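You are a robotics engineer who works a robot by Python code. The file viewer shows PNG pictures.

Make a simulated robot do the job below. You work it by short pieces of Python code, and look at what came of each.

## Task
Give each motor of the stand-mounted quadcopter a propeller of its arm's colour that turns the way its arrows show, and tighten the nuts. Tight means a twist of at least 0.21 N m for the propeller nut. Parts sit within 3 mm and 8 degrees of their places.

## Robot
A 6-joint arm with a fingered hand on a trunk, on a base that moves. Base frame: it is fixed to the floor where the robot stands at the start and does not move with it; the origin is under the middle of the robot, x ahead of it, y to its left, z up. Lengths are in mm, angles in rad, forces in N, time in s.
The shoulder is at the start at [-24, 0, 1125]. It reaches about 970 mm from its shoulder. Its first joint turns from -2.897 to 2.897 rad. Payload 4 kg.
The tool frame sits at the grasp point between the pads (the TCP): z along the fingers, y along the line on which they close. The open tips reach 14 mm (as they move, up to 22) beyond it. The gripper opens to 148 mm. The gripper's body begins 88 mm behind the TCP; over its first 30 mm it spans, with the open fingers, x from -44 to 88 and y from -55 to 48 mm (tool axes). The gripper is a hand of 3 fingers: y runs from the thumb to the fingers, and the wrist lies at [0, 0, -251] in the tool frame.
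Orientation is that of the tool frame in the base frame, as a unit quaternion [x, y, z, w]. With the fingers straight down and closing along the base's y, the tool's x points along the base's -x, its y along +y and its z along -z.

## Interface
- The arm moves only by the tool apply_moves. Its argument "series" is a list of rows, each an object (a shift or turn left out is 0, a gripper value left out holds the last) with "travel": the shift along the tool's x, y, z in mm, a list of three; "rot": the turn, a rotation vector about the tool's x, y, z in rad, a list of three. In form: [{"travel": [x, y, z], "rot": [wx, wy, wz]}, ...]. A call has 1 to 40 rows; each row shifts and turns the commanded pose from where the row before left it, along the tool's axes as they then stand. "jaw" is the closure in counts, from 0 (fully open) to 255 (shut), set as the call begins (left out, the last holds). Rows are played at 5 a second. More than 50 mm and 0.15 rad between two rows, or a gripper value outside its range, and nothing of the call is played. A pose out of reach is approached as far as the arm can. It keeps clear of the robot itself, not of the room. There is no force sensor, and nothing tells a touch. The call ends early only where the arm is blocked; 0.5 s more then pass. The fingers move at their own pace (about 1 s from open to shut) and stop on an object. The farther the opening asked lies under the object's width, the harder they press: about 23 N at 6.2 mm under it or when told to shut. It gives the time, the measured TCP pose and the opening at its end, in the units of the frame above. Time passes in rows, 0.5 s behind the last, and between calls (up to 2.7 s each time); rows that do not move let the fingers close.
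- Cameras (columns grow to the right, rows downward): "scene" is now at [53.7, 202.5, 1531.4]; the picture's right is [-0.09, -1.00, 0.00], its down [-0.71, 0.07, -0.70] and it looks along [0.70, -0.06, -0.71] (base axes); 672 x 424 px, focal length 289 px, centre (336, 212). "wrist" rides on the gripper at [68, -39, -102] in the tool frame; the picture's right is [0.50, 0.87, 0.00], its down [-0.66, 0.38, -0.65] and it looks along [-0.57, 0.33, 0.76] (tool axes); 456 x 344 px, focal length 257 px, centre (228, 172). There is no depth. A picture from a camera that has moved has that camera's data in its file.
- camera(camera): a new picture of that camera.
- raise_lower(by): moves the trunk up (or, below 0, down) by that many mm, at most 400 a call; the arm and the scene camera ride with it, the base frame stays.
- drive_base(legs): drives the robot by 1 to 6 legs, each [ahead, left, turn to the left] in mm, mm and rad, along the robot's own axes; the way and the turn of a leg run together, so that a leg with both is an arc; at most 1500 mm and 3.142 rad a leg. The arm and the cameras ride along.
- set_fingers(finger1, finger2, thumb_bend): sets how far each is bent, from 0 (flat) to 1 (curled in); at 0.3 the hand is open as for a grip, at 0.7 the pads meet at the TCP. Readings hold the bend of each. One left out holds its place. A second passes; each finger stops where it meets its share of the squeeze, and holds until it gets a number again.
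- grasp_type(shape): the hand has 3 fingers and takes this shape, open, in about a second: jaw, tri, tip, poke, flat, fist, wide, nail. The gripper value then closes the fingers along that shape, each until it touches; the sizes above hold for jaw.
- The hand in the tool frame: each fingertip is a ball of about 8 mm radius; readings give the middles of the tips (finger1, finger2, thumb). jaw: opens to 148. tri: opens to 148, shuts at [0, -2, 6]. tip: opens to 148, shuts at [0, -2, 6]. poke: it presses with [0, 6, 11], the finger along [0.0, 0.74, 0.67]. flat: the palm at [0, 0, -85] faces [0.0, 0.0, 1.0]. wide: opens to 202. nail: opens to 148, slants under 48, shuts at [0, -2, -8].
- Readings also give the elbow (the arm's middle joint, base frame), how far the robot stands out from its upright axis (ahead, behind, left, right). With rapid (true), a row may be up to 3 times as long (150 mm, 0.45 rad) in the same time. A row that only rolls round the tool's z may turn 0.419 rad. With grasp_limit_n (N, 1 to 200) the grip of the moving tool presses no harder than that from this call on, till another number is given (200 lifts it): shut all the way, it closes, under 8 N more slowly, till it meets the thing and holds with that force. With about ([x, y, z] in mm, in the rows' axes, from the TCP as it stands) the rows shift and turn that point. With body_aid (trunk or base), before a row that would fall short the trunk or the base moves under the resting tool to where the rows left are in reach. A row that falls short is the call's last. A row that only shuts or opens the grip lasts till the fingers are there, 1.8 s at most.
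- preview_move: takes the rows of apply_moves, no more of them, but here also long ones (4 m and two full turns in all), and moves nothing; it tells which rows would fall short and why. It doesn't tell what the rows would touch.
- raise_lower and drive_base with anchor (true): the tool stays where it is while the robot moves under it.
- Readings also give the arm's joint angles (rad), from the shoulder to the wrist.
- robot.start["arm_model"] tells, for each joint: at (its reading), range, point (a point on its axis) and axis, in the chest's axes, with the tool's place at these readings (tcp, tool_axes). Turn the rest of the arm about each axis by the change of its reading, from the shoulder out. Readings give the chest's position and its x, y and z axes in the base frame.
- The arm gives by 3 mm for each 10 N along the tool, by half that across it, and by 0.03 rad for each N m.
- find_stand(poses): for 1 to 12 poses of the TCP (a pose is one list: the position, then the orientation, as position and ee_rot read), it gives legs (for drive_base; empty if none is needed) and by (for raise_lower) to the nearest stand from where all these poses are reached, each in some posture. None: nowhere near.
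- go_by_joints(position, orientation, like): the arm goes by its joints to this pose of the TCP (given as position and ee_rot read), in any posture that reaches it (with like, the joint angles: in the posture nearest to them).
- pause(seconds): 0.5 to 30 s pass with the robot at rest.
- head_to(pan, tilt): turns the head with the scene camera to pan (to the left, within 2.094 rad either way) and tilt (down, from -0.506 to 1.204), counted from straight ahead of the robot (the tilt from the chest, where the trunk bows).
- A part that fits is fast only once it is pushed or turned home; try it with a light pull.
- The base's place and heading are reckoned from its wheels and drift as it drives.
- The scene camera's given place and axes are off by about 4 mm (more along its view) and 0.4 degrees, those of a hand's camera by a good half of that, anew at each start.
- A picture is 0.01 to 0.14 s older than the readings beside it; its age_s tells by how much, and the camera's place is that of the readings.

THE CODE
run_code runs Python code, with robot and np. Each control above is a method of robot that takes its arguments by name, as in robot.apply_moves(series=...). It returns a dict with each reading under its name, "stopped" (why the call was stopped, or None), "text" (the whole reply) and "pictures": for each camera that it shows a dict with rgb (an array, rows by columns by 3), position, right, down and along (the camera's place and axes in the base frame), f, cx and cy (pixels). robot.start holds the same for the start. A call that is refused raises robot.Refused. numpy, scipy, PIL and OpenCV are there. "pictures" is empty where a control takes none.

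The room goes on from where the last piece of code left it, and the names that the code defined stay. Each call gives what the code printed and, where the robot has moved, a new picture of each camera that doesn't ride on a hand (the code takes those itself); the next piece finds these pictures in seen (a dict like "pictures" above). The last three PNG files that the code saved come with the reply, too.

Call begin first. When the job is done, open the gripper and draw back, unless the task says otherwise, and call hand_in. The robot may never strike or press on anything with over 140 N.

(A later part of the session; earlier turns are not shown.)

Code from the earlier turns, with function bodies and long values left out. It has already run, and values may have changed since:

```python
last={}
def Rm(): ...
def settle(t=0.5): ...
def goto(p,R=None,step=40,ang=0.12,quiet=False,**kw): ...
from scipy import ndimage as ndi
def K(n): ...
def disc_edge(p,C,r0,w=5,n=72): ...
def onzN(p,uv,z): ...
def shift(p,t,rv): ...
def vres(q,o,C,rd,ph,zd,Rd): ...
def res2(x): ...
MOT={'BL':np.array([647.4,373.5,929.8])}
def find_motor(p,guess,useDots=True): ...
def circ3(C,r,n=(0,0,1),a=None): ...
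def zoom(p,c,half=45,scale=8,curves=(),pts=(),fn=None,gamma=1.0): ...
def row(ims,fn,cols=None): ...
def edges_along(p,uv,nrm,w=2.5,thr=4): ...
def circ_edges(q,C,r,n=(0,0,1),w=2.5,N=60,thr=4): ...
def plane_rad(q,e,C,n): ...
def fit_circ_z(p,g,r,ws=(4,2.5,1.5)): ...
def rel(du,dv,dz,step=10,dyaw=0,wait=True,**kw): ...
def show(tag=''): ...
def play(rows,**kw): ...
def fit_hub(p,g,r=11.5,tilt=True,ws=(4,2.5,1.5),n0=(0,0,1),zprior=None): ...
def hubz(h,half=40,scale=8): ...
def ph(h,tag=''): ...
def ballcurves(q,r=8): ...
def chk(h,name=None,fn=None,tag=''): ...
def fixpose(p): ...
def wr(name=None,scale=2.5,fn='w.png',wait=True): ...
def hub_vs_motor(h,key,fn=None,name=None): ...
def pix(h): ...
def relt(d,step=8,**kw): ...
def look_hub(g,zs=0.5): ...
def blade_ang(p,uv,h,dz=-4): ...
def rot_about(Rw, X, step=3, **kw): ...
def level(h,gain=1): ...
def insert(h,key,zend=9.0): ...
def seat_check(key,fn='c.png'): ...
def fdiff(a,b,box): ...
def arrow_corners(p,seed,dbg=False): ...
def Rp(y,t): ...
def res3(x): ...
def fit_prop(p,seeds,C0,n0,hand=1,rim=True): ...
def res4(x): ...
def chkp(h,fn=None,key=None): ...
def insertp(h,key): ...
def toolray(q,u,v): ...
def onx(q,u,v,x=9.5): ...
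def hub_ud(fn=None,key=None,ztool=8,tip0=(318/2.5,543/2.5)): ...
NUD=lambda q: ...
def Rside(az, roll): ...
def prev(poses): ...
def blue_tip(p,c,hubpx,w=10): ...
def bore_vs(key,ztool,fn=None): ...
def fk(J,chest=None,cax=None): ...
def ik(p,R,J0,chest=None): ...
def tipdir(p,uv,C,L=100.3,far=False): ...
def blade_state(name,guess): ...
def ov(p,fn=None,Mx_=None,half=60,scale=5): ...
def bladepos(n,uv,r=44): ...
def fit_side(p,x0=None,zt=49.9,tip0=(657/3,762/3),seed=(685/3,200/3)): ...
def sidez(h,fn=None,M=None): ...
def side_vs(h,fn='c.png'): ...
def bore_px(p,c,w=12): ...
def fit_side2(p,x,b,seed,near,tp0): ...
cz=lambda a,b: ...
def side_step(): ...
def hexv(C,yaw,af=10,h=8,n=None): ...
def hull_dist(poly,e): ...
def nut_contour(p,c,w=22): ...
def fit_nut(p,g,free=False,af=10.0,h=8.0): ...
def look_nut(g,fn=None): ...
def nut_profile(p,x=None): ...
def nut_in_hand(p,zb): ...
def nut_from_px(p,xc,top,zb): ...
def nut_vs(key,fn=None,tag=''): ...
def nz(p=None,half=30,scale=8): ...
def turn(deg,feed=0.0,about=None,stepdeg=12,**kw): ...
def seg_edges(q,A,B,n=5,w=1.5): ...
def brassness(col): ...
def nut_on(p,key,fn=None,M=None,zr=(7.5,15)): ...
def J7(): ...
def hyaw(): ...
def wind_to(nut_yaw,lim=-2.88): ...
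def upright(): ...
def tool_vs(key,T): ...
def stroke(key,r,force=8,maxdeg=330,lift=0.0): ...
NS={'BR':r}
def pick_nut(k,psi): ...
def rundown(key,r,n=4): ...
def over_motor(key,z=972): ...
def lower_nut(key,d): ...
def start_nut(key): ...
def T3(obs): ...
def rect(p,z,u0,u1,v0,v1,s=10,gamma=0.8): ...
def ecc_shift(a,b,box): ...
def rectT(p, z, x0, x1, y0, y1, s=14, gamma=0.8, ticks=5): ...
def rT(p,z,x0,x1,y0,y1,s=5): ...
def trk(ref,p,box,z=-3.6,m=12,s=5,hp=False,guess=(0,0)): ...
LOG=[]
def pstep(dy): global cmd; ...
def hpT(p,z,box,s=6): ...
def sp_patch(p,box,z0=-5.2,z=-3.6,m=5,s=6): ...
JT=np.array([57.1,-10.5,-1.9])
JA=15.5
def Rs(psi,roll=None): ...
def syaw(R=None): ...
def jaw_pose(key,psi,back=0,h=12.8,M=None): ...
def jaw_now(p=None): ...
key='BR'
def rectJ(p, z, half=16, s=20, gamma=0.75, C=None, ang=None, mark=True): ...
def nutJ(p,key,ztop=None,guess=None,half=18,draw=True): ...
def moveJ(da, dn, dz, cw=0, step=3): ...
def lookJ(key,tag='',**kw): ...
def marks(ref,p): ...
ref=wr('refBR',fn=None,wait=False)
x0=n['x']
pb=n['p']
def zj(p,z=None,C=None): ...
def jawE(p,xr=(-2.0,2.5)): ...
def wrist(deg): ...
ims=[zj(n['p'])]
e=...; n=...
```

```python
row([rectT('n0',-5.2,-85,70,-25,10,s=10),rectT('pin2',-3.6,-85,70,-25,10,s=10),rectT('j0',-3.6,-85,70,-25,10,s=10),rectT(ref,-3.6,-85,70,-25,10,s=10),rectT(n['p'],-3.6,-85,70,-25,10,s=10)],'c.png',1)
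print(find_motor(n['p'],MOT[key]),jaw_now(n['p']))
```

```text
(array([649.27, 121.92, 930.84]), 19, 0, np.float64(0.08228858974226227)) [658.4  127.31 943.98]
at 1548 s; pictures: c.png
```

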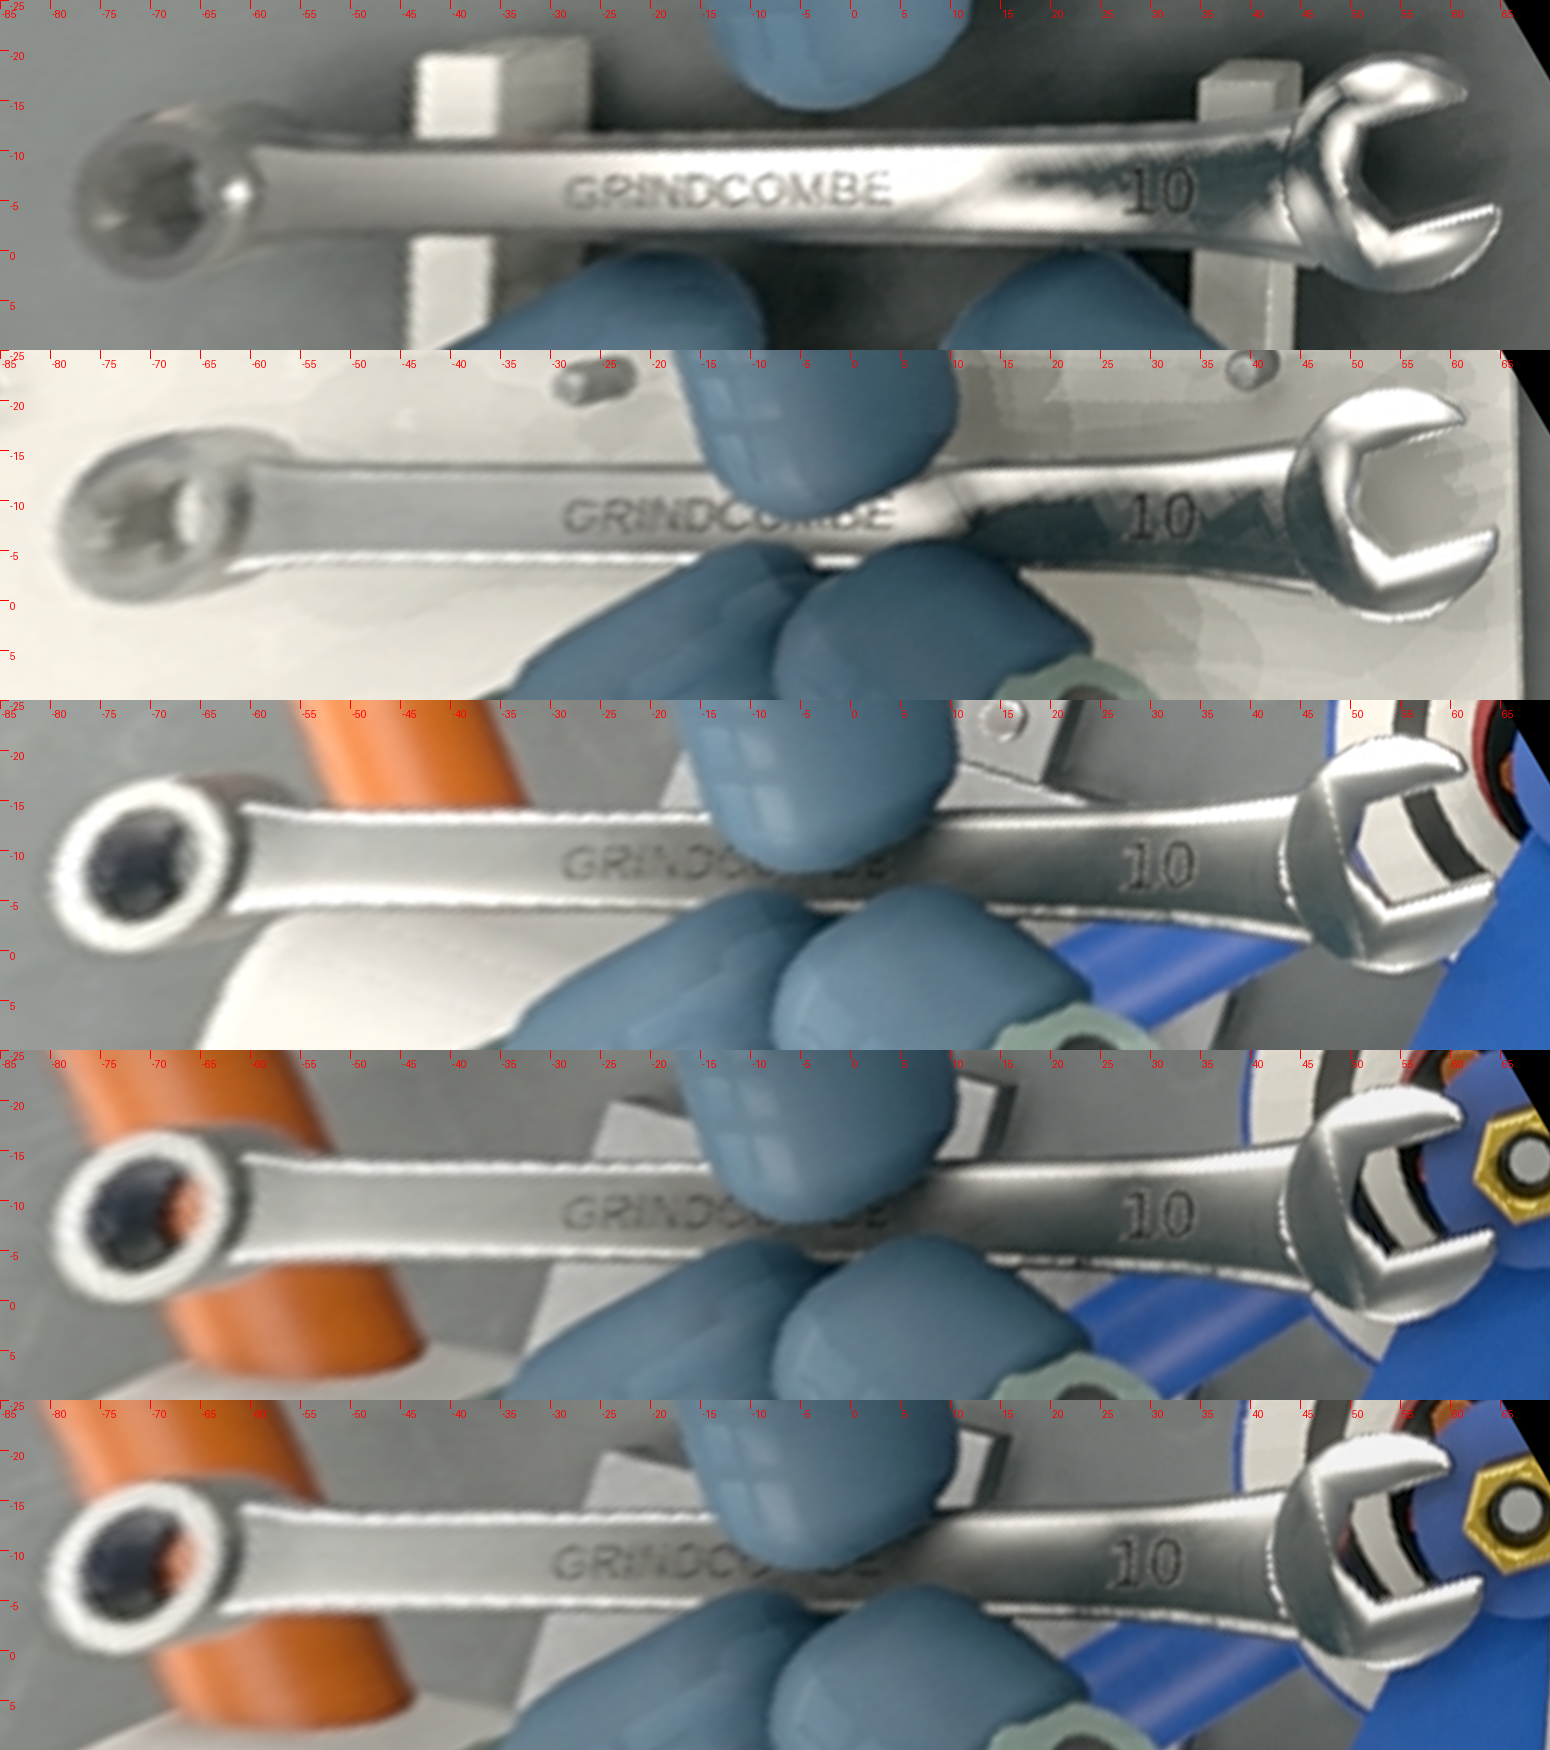

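```python
ref=n['p']; ims=[]
def st(tag):
    global n,e
    n=lookJ(key,tag); e=jawE(n['p'],(-0.5,2.5)); print('    jaw',e,'off %.2f'%(n['y']-e[2]),'marks',marks(ref,n['p'])); ims.append(zj(n['p']).resize((480,360)))
moveJ(1.5,0,0); st('a')
moveJ(max(0.6,n['x']-7.8),0,0); st('b')
wrist(0.7 if n['y']-e[2]>0 else -0.7); st('c')
row(ims,'c.png',3)
```

```text
a nut x 8.88 y -0.18 th 0.4 sc 1.57 h 12.8 yaw 58.1 psi 13.1
    jaw [-5.9   4.4  -0.75] off 0.57 marks [-0.    0.02 -0.    0.01  0.06 -0.01]
b nut x 7.91 y -0.44 th 0.0 sc 1.48 h 14.9 yaw 58.5 psi 13.0
    jaw [-6.05  4.2  -0.93] off 0.49 marks [-0.02  0.   -0.06 -0.01 -0.04 -0.01]
c nut x 8.15 y -1.27 th -1.0 sc 1.55 h 13.5 yaw 58.8 psi 12.3
    jaw [-6.65  3.65 -1.5 ] off 0.23 marks [-0.19 -0.07 -0.13 -0.19  0.03 -0.09]
at 1551 s; pictures: scene, c.png
```

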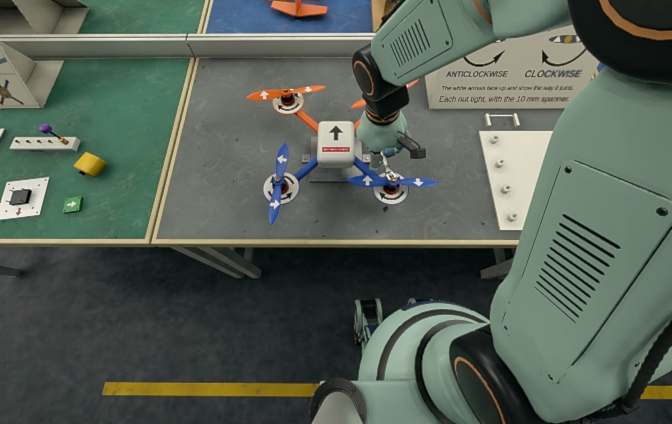

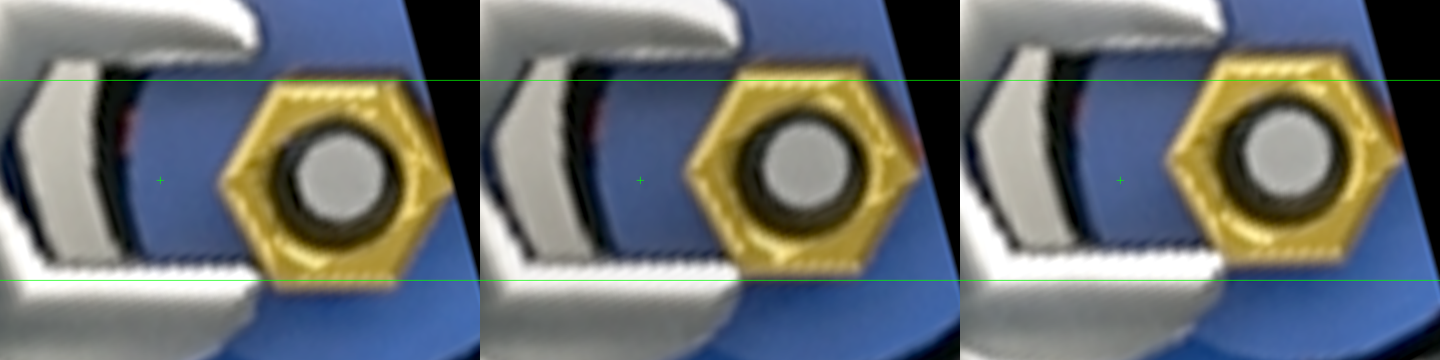

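```python
def lookJ(key,tag='',**kw):
    p=wr('t',fn=None,wait=False); n=nutJ(p,key,ztop=jaw_now(p)[2]+16.7-HJ,**kw); n['p']=p
    print(tag,'nut x %.2f y %.2f th %.1f sc %.2f h %.1f yaw %.1f psi %.1f'%(n['x'],n['y'],n['th'],n['sc'],n['h'],n['yaw'],syaw(p['R']))); return n
HJ=13.5; ims=[]; st('0')
for i in range(3):
    wrist(0.7); st('w%d'%i)
    if n['y']-e[2]<0.0: break
row(ims,'c.png',4)
```

```text
0 nut x 8.15 y -1.27 th -0.9 sc 1.55 h 13.5 yaw 58.7 psi 12.3
    jaw [-6.65  3.65 -1.5 ] off 0.23 marks [-0.19 -0.07 -0.14 -0.22  0.03 -0.08]
w0 nut x 8.20 y -1.65 th -1.3 sc 1.53 h 13.9 yaw 58.5 psi 11.7
    jaw [-7.    3.3  -1.85] off 0.20 marks [-0.27 -0.1  -0.16 -0.3   0.13 -0.1 ]
w1 nut x 7.92 y -2.70 th -1.8 sc 1.51 h 12.6 yaw 58.3 psi 11.0
    jaw [-7.45  5.9  -0.78] off -1.92 marks [-0.33 -0.16 -0.26 -0.5   0.27 -0.15]
at 1553 s; pictures: scene, c.png
```

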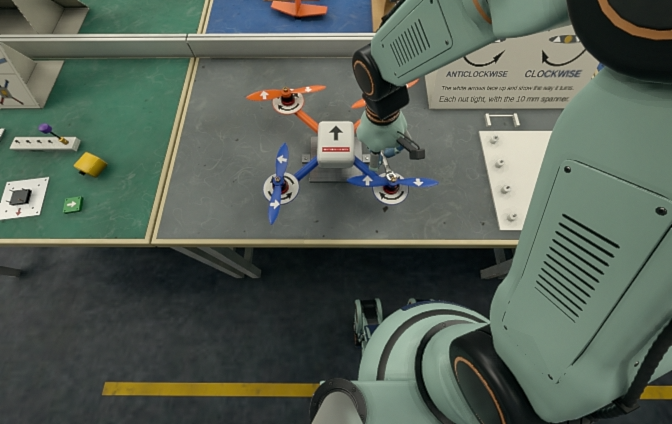

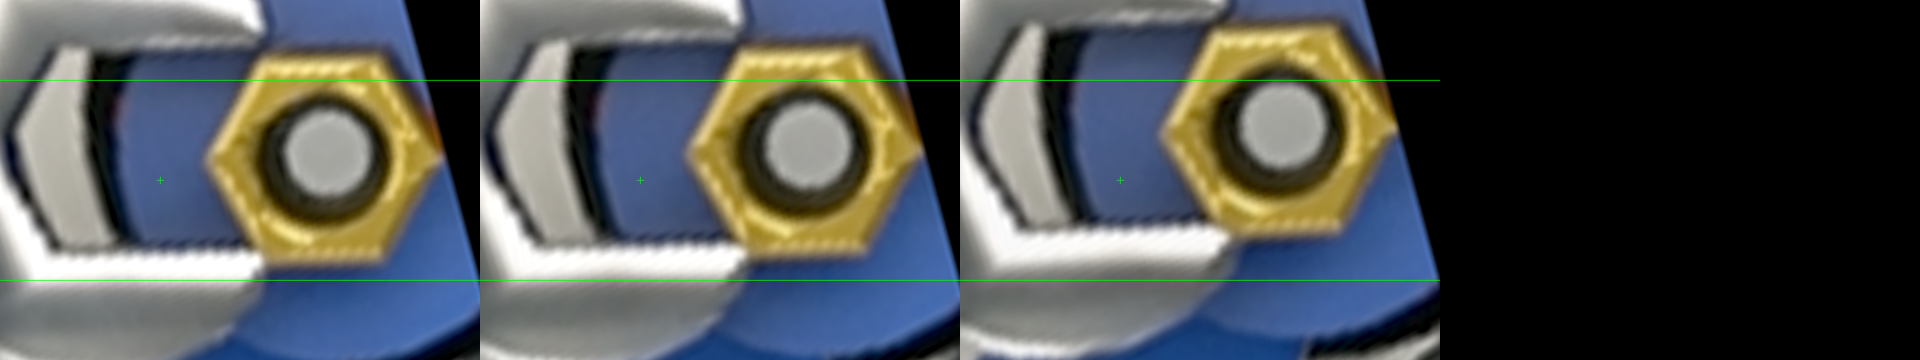

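```python
def jawE(p,xr=(-2.0,2.5),yc=0):
    s=20; A=np.array(rectJ(p,jaw_now(p)[2]+2.3,half=16,s=s,gamma=1.0,mark=False)).astype(np.float32)
    pr=A[:,int((16+xr[0])*s):int((16+xr[1])*s)].mean(1); v=ndi.gaussian_filter1d(pr.min(1),2); g=np.gradient(v); y=np.arange(len(v))/s-16
    sc=g[206:]-g[:-206]; ym=y[103:-103]; k=np.abs(ym-yc)<2.2; c=ym[k][np.argmax(sc[k])]
    return np.round([c-5.15,c+5.15,c],2)
def zj(p,z=None,C=None): return rectJ(p,jaw_now(p)[2]+2.3 if z is None else z,half=16,s=30,mark=True).crop((180,150,960,780))
def st(tag):
    global n,e
    n=lookJ(key,tag); e=jawE(n['p'],(-0.5,2.0),n['y']); print('    jaw',e,'off %.2f'%(n['y']-e[2]),'marks',marks(ref,n['p'])); ims.append(zj(n['p']).resize((468,378)))
ims=[]
for i in range(2):
    moveJ(1.2,0,0); st('in')
row(ims,'c.png',4)
```

```text
in nut x 7.36 y -2.91 th -2.1 sc 1.49 h 12.5 yaw 58.5 psi 10.9
    jaw [-8.05  2.25 -2.9 ] off -0.01 marks [-0.32 -0.15 -0.27 -0.51  0.26 -0.12]
in nut x 5.22 y -2.93 th -1.8 sc 1.48 h 13.1 yaw 58.2 psi 10.9
    jaw [-8.1   2.2  -2.95] off 0.02 marks [-0.32 -0.16 -0.29 -0.51  0.28 -0.13]
at 1555 s; pictures: scene, c.png
```

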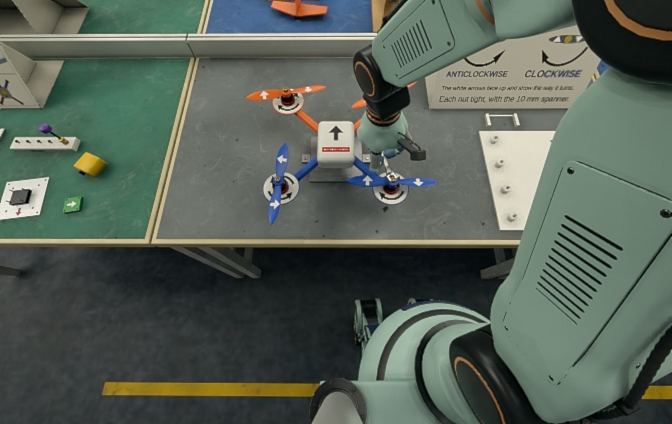

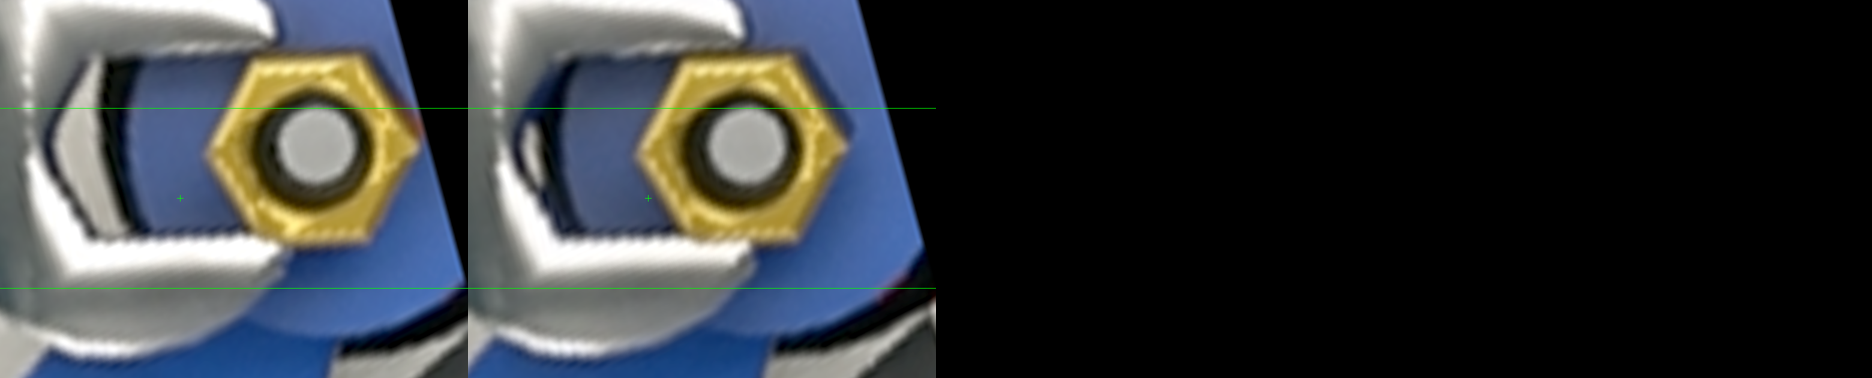

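```python
ims=[]; free=ref
moveJ(2.5,0,0); st('in'); wrist(-1.8); st('back'); moveJ(n['x']+0.6,0,0,step=1.5); st('home')
def start_turn():
    global TG
    a=np.radians(JA); pv=JT+np.array([n['x']*np.cos(a)+n['y']*np.sin(a),-n['x']*np.sin(a)+n['y']*np.cos(a),0])
    TG=dict(pv=pv,n0=n,psi0=syaw(n['p']['R']),cmd=0,log=[],g=(n['x'],n['y']))
def tstep(deg,show_=True):
    global n
    ax=Rm().T@np.array([0,0,-1.0]); k=max(1,int(np.ceil(abs(deg)/2.0)))
    play([{'rot':[float(v) for v in ax*np.radians(deg)/k]}]*k,about=[float(v) for v in TG['pv']]); settle(); TG['cmd']+=deg
    p=wr('t',fn=None,wait=False); n=nutJ(p,key,ztop=jaw_now(p)[2]+16.7-HJ,guess=TG['g']); n['p']=p; TG['g']=(n['x'],n['y'])
    a=np.radians(JA); dx,dy=n['x']-TG['n0']['x'],n['y']-TG['n0']['y']; ty=-dx*np.sin(a)+dy*np.cos(a)
    dpsi=syaw(p['R'])-(TG['psi0']-TG['cmd']); dpsi=(dpsi+180)%360-180; lag=-ty+57*np.radians(dpsi)
    m=marks(free,p); give=(m[0]/1.75+m[2]/1.2)/2
    TG['log'].append((TG['cmd'],n['yaw'],lag,give,n['th'],p))
    print('cmd %.1f psi %.1f nutyaw %.1f th %.1f x %.2f y %.2f h %.1f | lag %.2f give %.2f'%(TG['cmd'],syaw(p['R']),n['yaw'],n['th'],n['x'],n['y'],n['h'],lag,give),m,last['opening'])
    return lag,give
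start_turn()
for i in range(6):
    lag,give=tstep(2)
    if give>0.45 or lag>1.5: break
ims.append(zj(n['p']).resize((468,378))); row(ims,'c.png',4); wr('t')
```

```text
in nut x 3.07 y -2.82 th -2.4 sc 1.38 h 13.3 yaw 58.7 psi 10.8
    jaw [-8.05  2.25 -2.9 ] off 0.08 marks [-0.31 -0.15 -0.28 -0.47  0.31 -0.16]
back nut x 2.77 y -1.26 th -0.8 sc 1.40 h 13.5 yaw 58.8 psi 12.4
    jaw [-6.55  3.75 -1.4 ] off 0.14 marks [-0.27 -0.11 -0.23 -0.25  0.15 -0.15]
home nut x -1.26 y -1.04 th -1.0 sc 1.20 h 13.9 yaw 59.1 psi 12.6
    jaw [-6.55  3.75 -1.4 ] off 0.36 marks [-0.28 -0.1  -0.2  -0.25  0.04 -0.13]
cmd 2.0 psi 10.7 nutyaw 59.9 th -3.7 x -1.16 y -1.15 h 13.4 | lag 0.28 give -0.09 [-0.22 -0.1  -0.06 -0.24  0.23 -0.08] 6.4
cmd 4.0 psi 8.7 nutyaw 59.6 th -5.5 x -0.92 y -1.33 h 14.8 | lag 0.44 give 0.01 [-0.21  0.05  0.17 -0.3   0.37 -0.11] 6.3
cmd 6.0 psi 6.7 nutyaw 57.9 th -5.7 x -0.84 y -1.47 h 13.2 | lag 0.67 give 0.10 [-0.1   0.03  0.31 -0.29  0.41 -0.09] 6.4
cmd 8.0 psi 4.7 nutyaw 56.3 th -6.1 x -0.75 y -1.77 h 13.5 | lag 0.97 give 0.16 [-0.06  0.05  0.43 -0.4   0.65 -0.1 ] 6.4
cmd 10.0 psi 2.7 nutyaw 54.9 th -6.7 x -0.62 y -2.17 h 15.2 | lag 1.35 give 0.26 [ 0.03  0.09  0.6  -0.55  0.86 -0.13] 6.4
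cmd 12.0 psi 0.6 nutyaw 53.0 th -6.8 x -0.74 y -1.81 h 14.0 | lag 0.95 give 0.41 [ 0.03  0.15  0.97 -0.48  0.73 -0.14] 6.3
at 1565 s; pictures: scene, c.png, w.png
```

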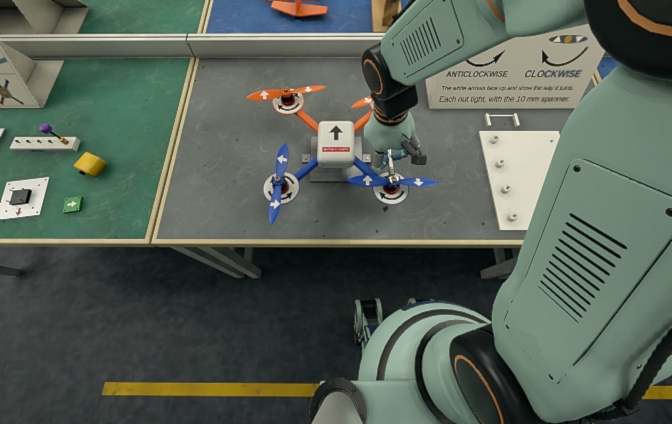

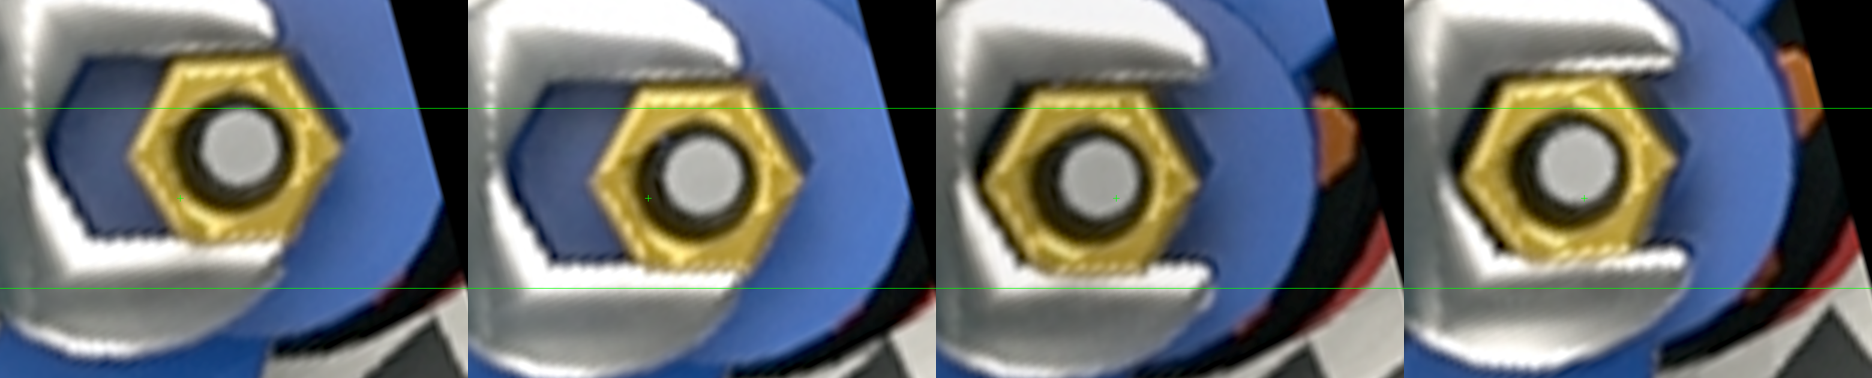

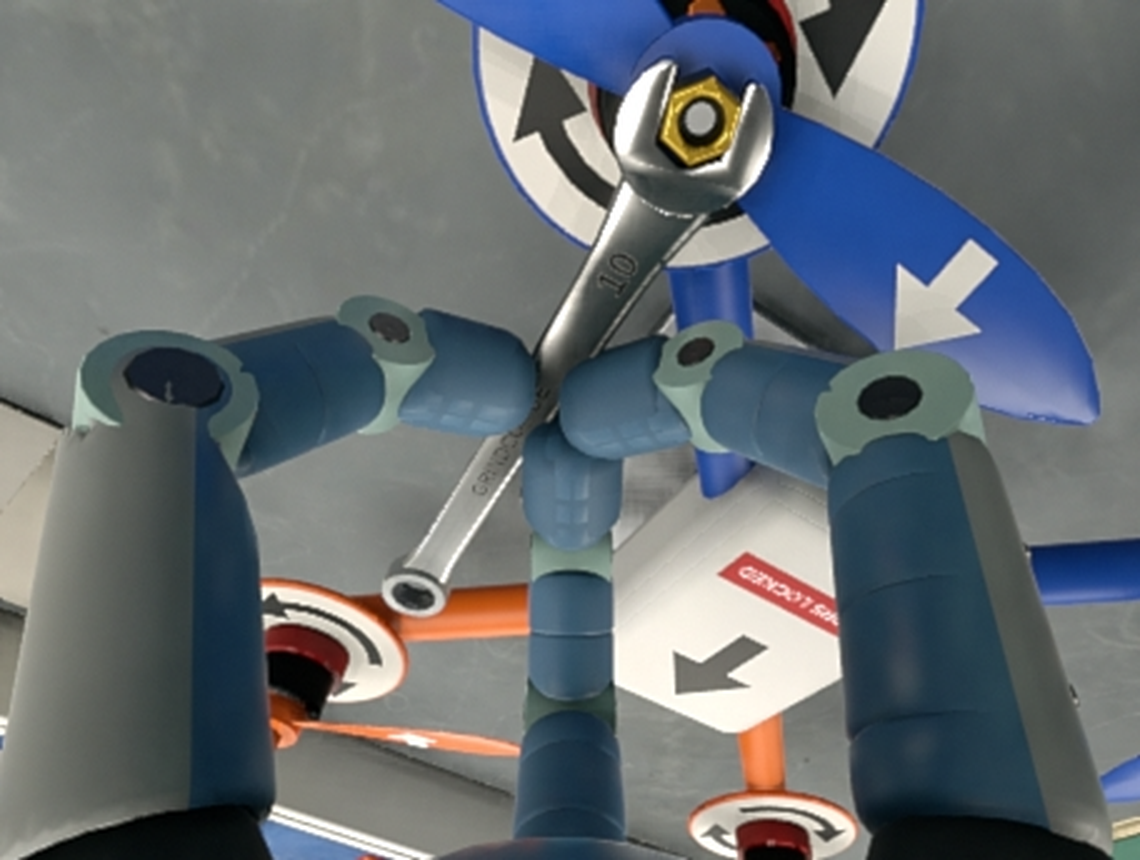

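```python
def inhand(ref,p):
    ten=trk(ref,p,(25,35,-12,-5),m=3,hp=True); tx=trk(ref,p,(-31,-17,-11.5,-5.5),m=3,hp=True); rg=trk(ref,p,(-82,-61,-18,2),m=4)
    dz=(ten[0]-rg[0])/1.41   # ring's rise
    ry=rg[1]-0.31*dz; return ten,tx,rg,(ten[1]*71+ry*30)/101,(ten[1]*24+tx[1]*30)/54
r0=TG['n0']['p']
for c,y,lag,g,th,p in TG['log']:
    ten,tx,rg,a,b=inhand(r0,p); print(c,'%.1f lag %.2f'%(y,lag),ten,tx,rg,'at pinch %.2f %.2f'%(a,b))
print('pins')
for cmd_,pin,ten,tx,p in LOG[4:12]:
    ten,tx,rg,a,b=inhand(LOG[3][4],p); print('lag %.2f'%(-cmd_-pin[1]),rg,'at pinch %.2f %.2f'%(a,b))
```

```text
2 59.9 lag 0.28 [-0.   -0.01  0.86] [0.06 0.27 0.55] [0.06 0.49 0.98] at pinch 0.15 0.15
4 59.6 lag 0.44 [ 0.24 -0.08  0.71] [-0.27  0.57  0.5 ] [-1.39  1.07  0.96] at pinch 0.15 0.28
6 57.9 lag 0.67 [ 0.27 -0.12  0.71] [-0.29  0.73  0.52] [-1.3   1.41  0.94] at pinch 0.23 0.35
8 56.3 lag 0.97 [ 0.3  -0.2   0.73] [-0.22  0.97  0.4 ] [-1.25  1.91  0.92] at pinch 0.33 0.45
10 54.9 lag 1.35 [ 0.35 -0.36  0.73] [-0.13  1.21  0.37] [-1.16  2.64  0.86] at pinch 0.43 0.51
12 53.0 lag 0.95 [ 0.32 -0.2   0.75] [-0.13  1.18  0.43] [-1.01  2.3   0.8 ] at pinch 0.45 0.57
pins
lag 0.72 [-0.02  0.    1.  ] at pinch -0.07 -0.07
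lag 0.93 [-0.52  0.3   0.98] at pinch 0.22 0.27
lag 1.46 [-0.63  0.3   0.98] at pinch 0.28 0.35
lag 1.58 [-1.15  0.61  0.96] at pinch 0.68 0.80
lag 2.18 [-1.2   0.62  0.96] at pinch 0.67 0.79
lag 2.55 [-1.64  0.77  0.95] at pinch 0.83 0.98
lag 1.75 [-1.67  0.78  0.94] at pinch 0.84 0.98
lag 1.05 [-1.62  0.71  0.95] at pinch 0.78 0.91
at 1565 s; pictures: none, as the robot has not moved
```

```python
for d_ in (1.5,1.5):
    tstep(d_); print('      at pinch %.2f %.2f'%inhand(r0,n['p'])[3:])
```

```text
cmd 13.5 psi -1.1 nutyaw 51.0 th -6.6 x -0.63 y -2.04 h 14.9 | lag 0.94 give 0.50 [ 0.15  0.21  1.09 -0.44  0.76 -0.14] 6.3
      at pinch 0.61 0.68
cmd 15.0 psi -2.4 nutyaw 49.7 th -6.6 x -0.52 y -2.23 h 13.5 | lag 1.39 give 0.44 [ 0.17  0.28  0.93 -0.52  0.77 -0.16] 6.3
      at pinch 0.65 0.73
at 1567 s; pictures: scene
```

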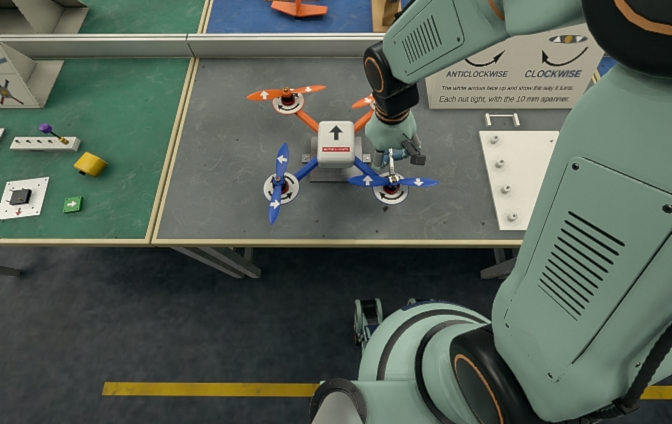

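```python
for d_ in (-1,-1,-1,-1,-1.5):
    tstep(d_); print('      at pinch %.2f %.2f'%inhand(r0,n['p'])[3:])
```

```text
cmd 14.0 psi -1.4 nutyaw 49.5 th -5.4 x -0.75 y -1.70 h 13.6 | lag 0.81 give 0.44 [ 0.05  0.17  1.03 -0.35  0.66 -0.13] 6.3
      at pinch 0.53 0.61
cmd 13.0 psi -0.4 nutyaw 50.7 th -5.5 x -0.94 y -1.05 h 13.9 | lag 0.13 give 0.43 [ 0.05  0.1   1.   -0.18  0.62 -0.13] 6.3
      at pinch 0.54 1.40
cmd 12.0 psi 0.5 nutyaw 49.8 th -3.8 x -0.86 y -1.10 h 13.1 | lag 0.11 give 0.33 [-0.01  0.08  0.81 -0.29  0.68 -0.13] 6.3
      at pinch 0.47 0.45
cmd 11.0 psi 1.5 nutyaw 49.5 th -2.4 x -0.64 y -1.10 h 14.0 | lag 0.18 give 0.29 [-0.07  0.03  0.74 -0.33  0.56 -0.15] 6.3
      at pinch 0.41 0.38
cmd 9.5 psi 2.8 nutyaw 48.4 th -0.1 x -0.50 y -0.67 h 14.7 | lag -0.41 give 0.22 [-0.05  0.05  0.57 -0.23  0.51 -0.14] 6.3
      at pinch 0.41 0.40
at 1572 s; pictures: scene
```

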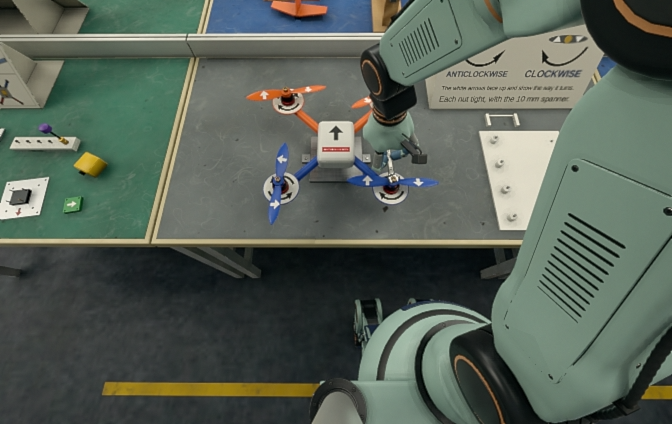

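```python
r1=n['p']
for d_ in (2,2,2,2,2):
    lag,give=tstep(d_); print('      at pinch %.2f %.2f'%inhand(r1,n['p'])[3:])
    if lag>2.0: break
```

```text
cmd 11.5 psi 1.3 nutyaw 50.3 th -3.5 x -0.71 y -0.91 h 13.0 | lag 0.25 give 0.27 [-0.12  0.01  0.73 -0.3   0.43 -0.14] 6.3
      at pinch 0.05 -0.01
cmd 13.5 psi -0.8 nutyaw 49.7 th -5.0 x -0.68 y -1.48 h 13.5 | lag 0.67 give 0.32 [-0.07  0.09  0.82 -0.26  0.5  -0.14] 6.4
      at pinch 0.10 0.07
cmd 15.5 psi -2.7 nutyaw 49.7 th -6.9 x -0.49 y -2.09 h 13.0 | lag 1.42 give 0.42 [ 0.23  0.31  0.85 -0.33  0.77 -0.13] 6.3
      at pinch 0.35 0.38
cmd 17.5 psi -4.6 nutyaw 48.8 th -7.8 x -0.51 y -2.22 h 13.8 | lag 1.70 give 0.58 [ 0.38  0.41  1.12 -0.29  0.83 -0.13] 6.3
      at pinch 0.41 0.42
cmd 19.5 psi -6.5 nutyaw 46.3 th -7.3 x -0.48 y -2.21 h 13.3 | lag 1.73 give 0.73 [ 0.61  0.56  1.33 -0.4   0.92 -0.12] 6.3
      at pinch 0.47 0.47
at 1577 s; pictures: scene
```

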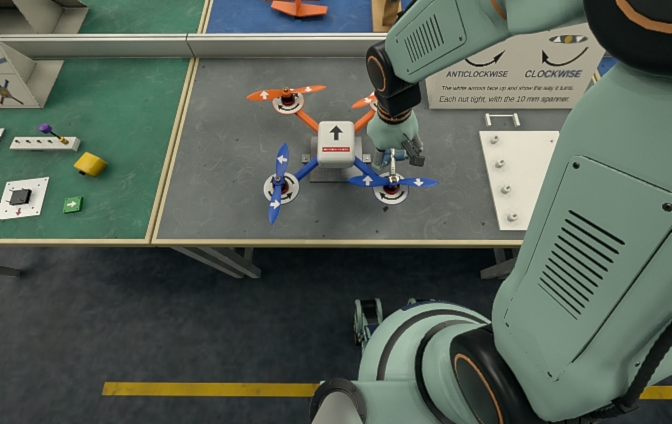

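```python
TLOG={'BR':TG}
for d_ in (-2,-2,-2):
    tstep(d_); print('      at pinch %.2f %.2f'%inhand(r1,n['p'])[3:])
ims=[]; ref=n['p']; st('pre')
for i in range(3):
    moveJ(-3.7,0,0,step=2); st('out')
row(ims,'c.png',4)
```

```text
cmd 17.5 psi -5.0 nutyaw 46.4 th -5.9 x -0.66 y -1.28 h 13.6 | lag 0.28 give 0.62 [ 0.55  0.49  1.12 -0.24  0.66 -0.12] 6.3
      at pinch 0.44 0.39
cmd 15.5 psi -3.0 nutyaw 46.9 th -4.4 x -0.85 y -0.49 h 12.1 | lag -0.49 give 0.37 [ 0.21  0.31  0.75 -0.03  0.35 -0.11] 6.3
      at pinch 0.19 0.17
cmd 13.5 psi -1.0 nutyaw 47.0 th -2.6 x -0.47 y -0.51 h 13.2 | lag -0.41 give 0.27 [ 0.08  0.12  0.6  -0.09  0.37 -0.11] 6.3
      at pinch 0.06 0.05
pre nut x -0.48 y -0.51 th -2.5 sc 1.18 h 13.2 yaw 46.9 psi -1.0
    jaw [-6.    4.3  -0.85] off 0.34 marks [-0.    0.01 -0.    0.   -0.01 -0.01]
out nut x 3.37 y -1.05 th -2.5 sc 1.38 h 14.1 yaw 47.0 psi -1.0
    jaw [-6.45  3.85 -1.3 ] off 0.25 marks [-0.1  -0.08 -0.2  -0.18 -0.03 -0.01]
out nut x 7.00 y -0.26 th -2.0 sc 1.48 h 12.9 yaw 46.4 psi -1.0
    jaw [-5.75  4.55 -0.6 ] off 0.34 marks [-0.07 -0.06 -0.21 -0.02 -0.19 -0.02]
out nut x 10.80 y -0.76 th -4.9 sc 1.23 h 12.9 yaw 49.2 psi -1.2
    jaw [-6.35  3.95 -1.2 ] off 0.44 marks [-0.16 -0.14 -0.02 -0.21 -0.17 -0.06]
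at 1583 s; pictures: scene, c.png
```

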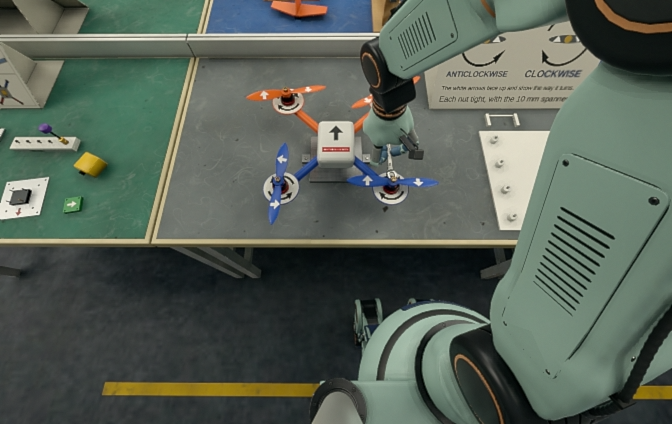

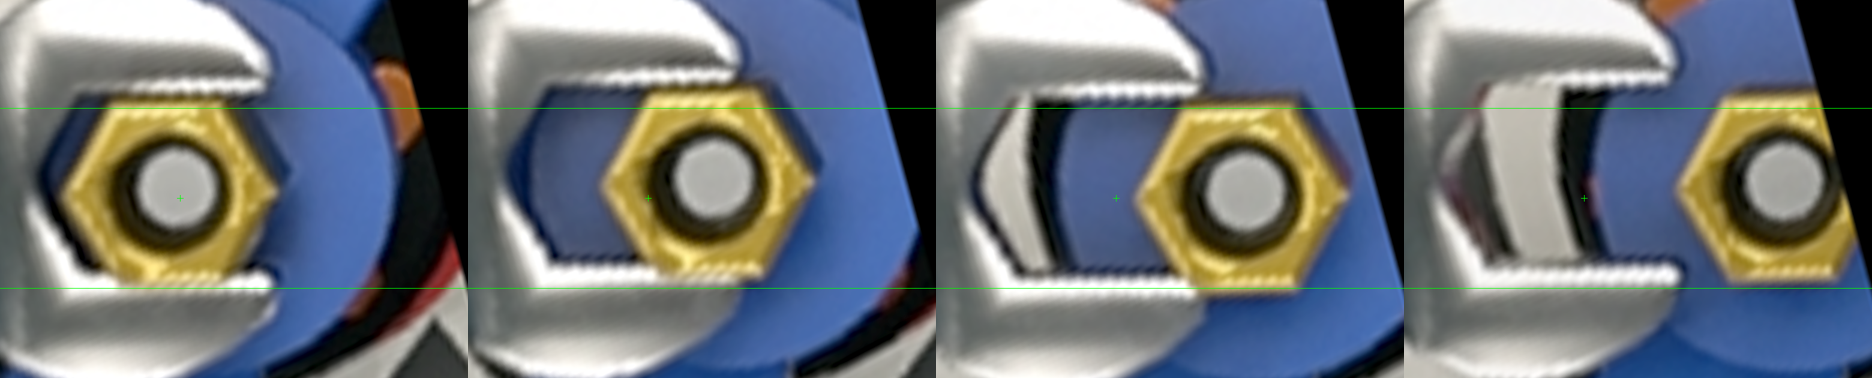

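```python
NS['BR']['tight']=46.5
moveJ(0,0,12,step=4); moveJ(0,0,40,step=10); p=wr('afterBR'); show()
print(sp_patch(p,(-29,-16,-8.5,-3)),sp_patch(p,(26.5,35,-9,-2.8)))
row([rectT('n0',-5.2,-85,70,-25,10,s=10),rectT('j0',-3.6,-85,70,-25,10,s=10),rectT(p,-3.6,-85,70,-25,10,s=10)],'c.png',1)
```

```text
TCP [718.14 132.64 993.  ] yaw -1.0 tilt uv [ 0.05 -6.25] open 6.0 tips [[5.3, 4.6, -8.5], [-5.9, 3.7, -8.3], [0.4, -16.2, -8.3]] t 1586.7
[0.65 0.4  1.33 4.  ] [ 0.5   0.   -1.   -3.17]
at 1587 s; pictures: scene, w.png, c.png
```

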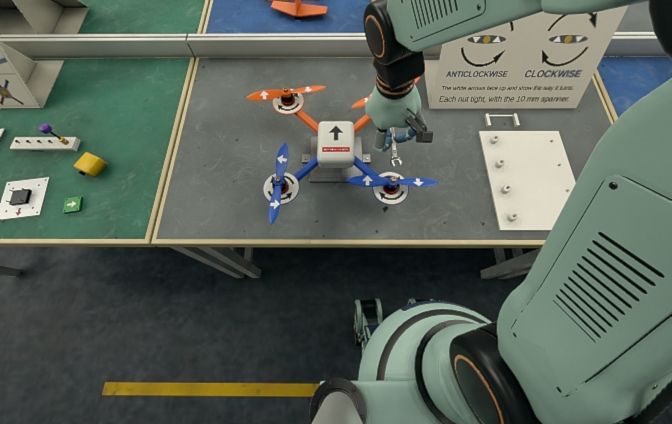

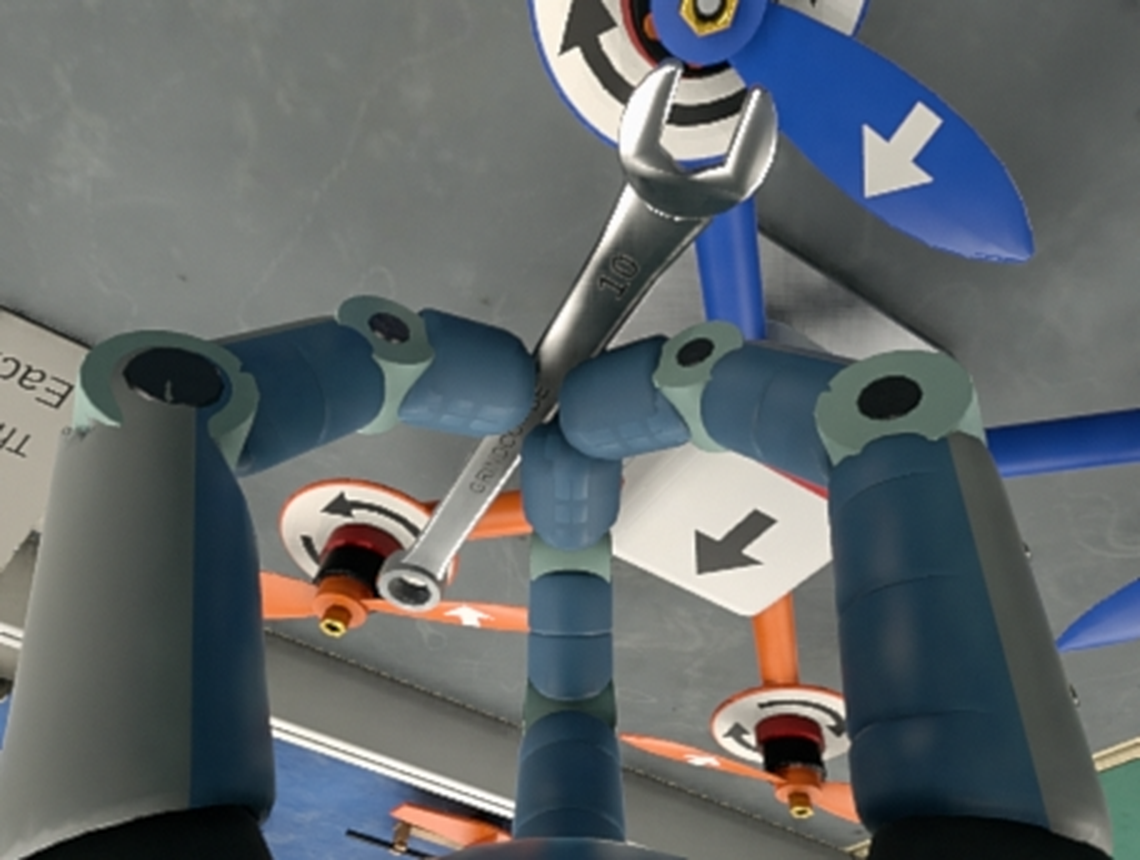

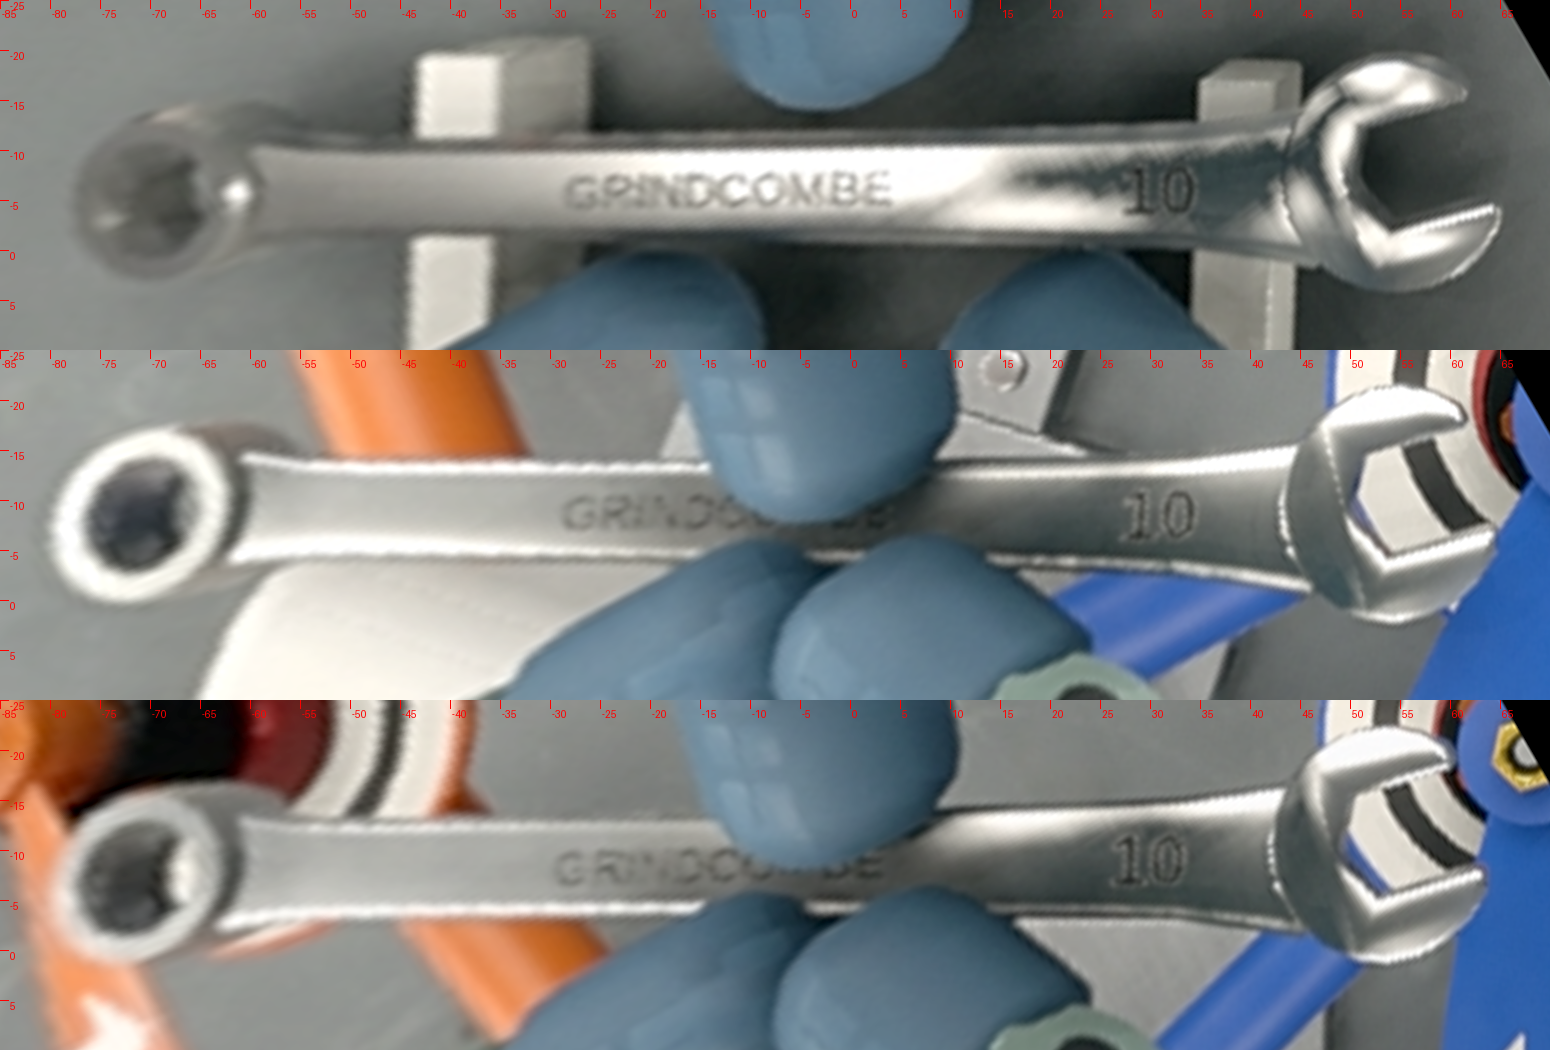

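```python
JT=np.array([56.0,-11.4,-1.9]); JA=16.3; ROLL=5.0
def lookH(key,tag=''):
    p=wr('t',fn=None,wait=False); n=nutJ(p,key); n['p']=p
    print(tag,'nut x %.2f y %.2f th %.1f sc %.2f h %.1f yaw %.1f psi %.1f'%(n['x'],n['y'],n['th'],n['sc'],n['h'],n['yaw'],syaw(p['R']))); return n
def approach(key,psi):
    global n,ims
    X,R=jaw_pose(key,psi,back=1,h=75); goto(X,R,step=14,ang=0.06)
    X,R=jaw_pose(key,psi,back=1,h=25); goto(X,R,step=6,ang=0.05); n=lookH(key); ims=[n['im']]
    moveJ(n['x']-1,n['y'],22-n['h'],cw=n['th']); n=lookH(key); ims.append(n['im'])
    ims.append(rectJ(n['p'],jaw_now(n['p'])[2]+2.3,s=14)); row(ims,'c.png'); wr('t'); print(J7(),jawE(n['p'],(-0.5,2)))
moveJ(0,0,12,step=6)
key='BL'; approach(key,68)
```

```text
at [ 666.77  427.35 1001.5 ] err [ 1.56 -1.26 -0.03] ang [ 0.71 -0.16 -0.17] t 1593.1
at [665.77 429.79 952.1 ] err [0.55 1.18 0.57] ang [-0.57  0.24 -0.07] t 1595.9
 nut x 1.51 y -2.59 th 2.1 sc 1.00 h 26.5 yaw 52.1 psi 67.9
 nut x 0.72 y 0.02 th -1.1 sc 1.40 h 21.7 yaw 53.7 psi 66.3
-1.672 [-4.95  5.35  0.2 ]
at 1598 s; pictures: scene, c.png, w.png
```

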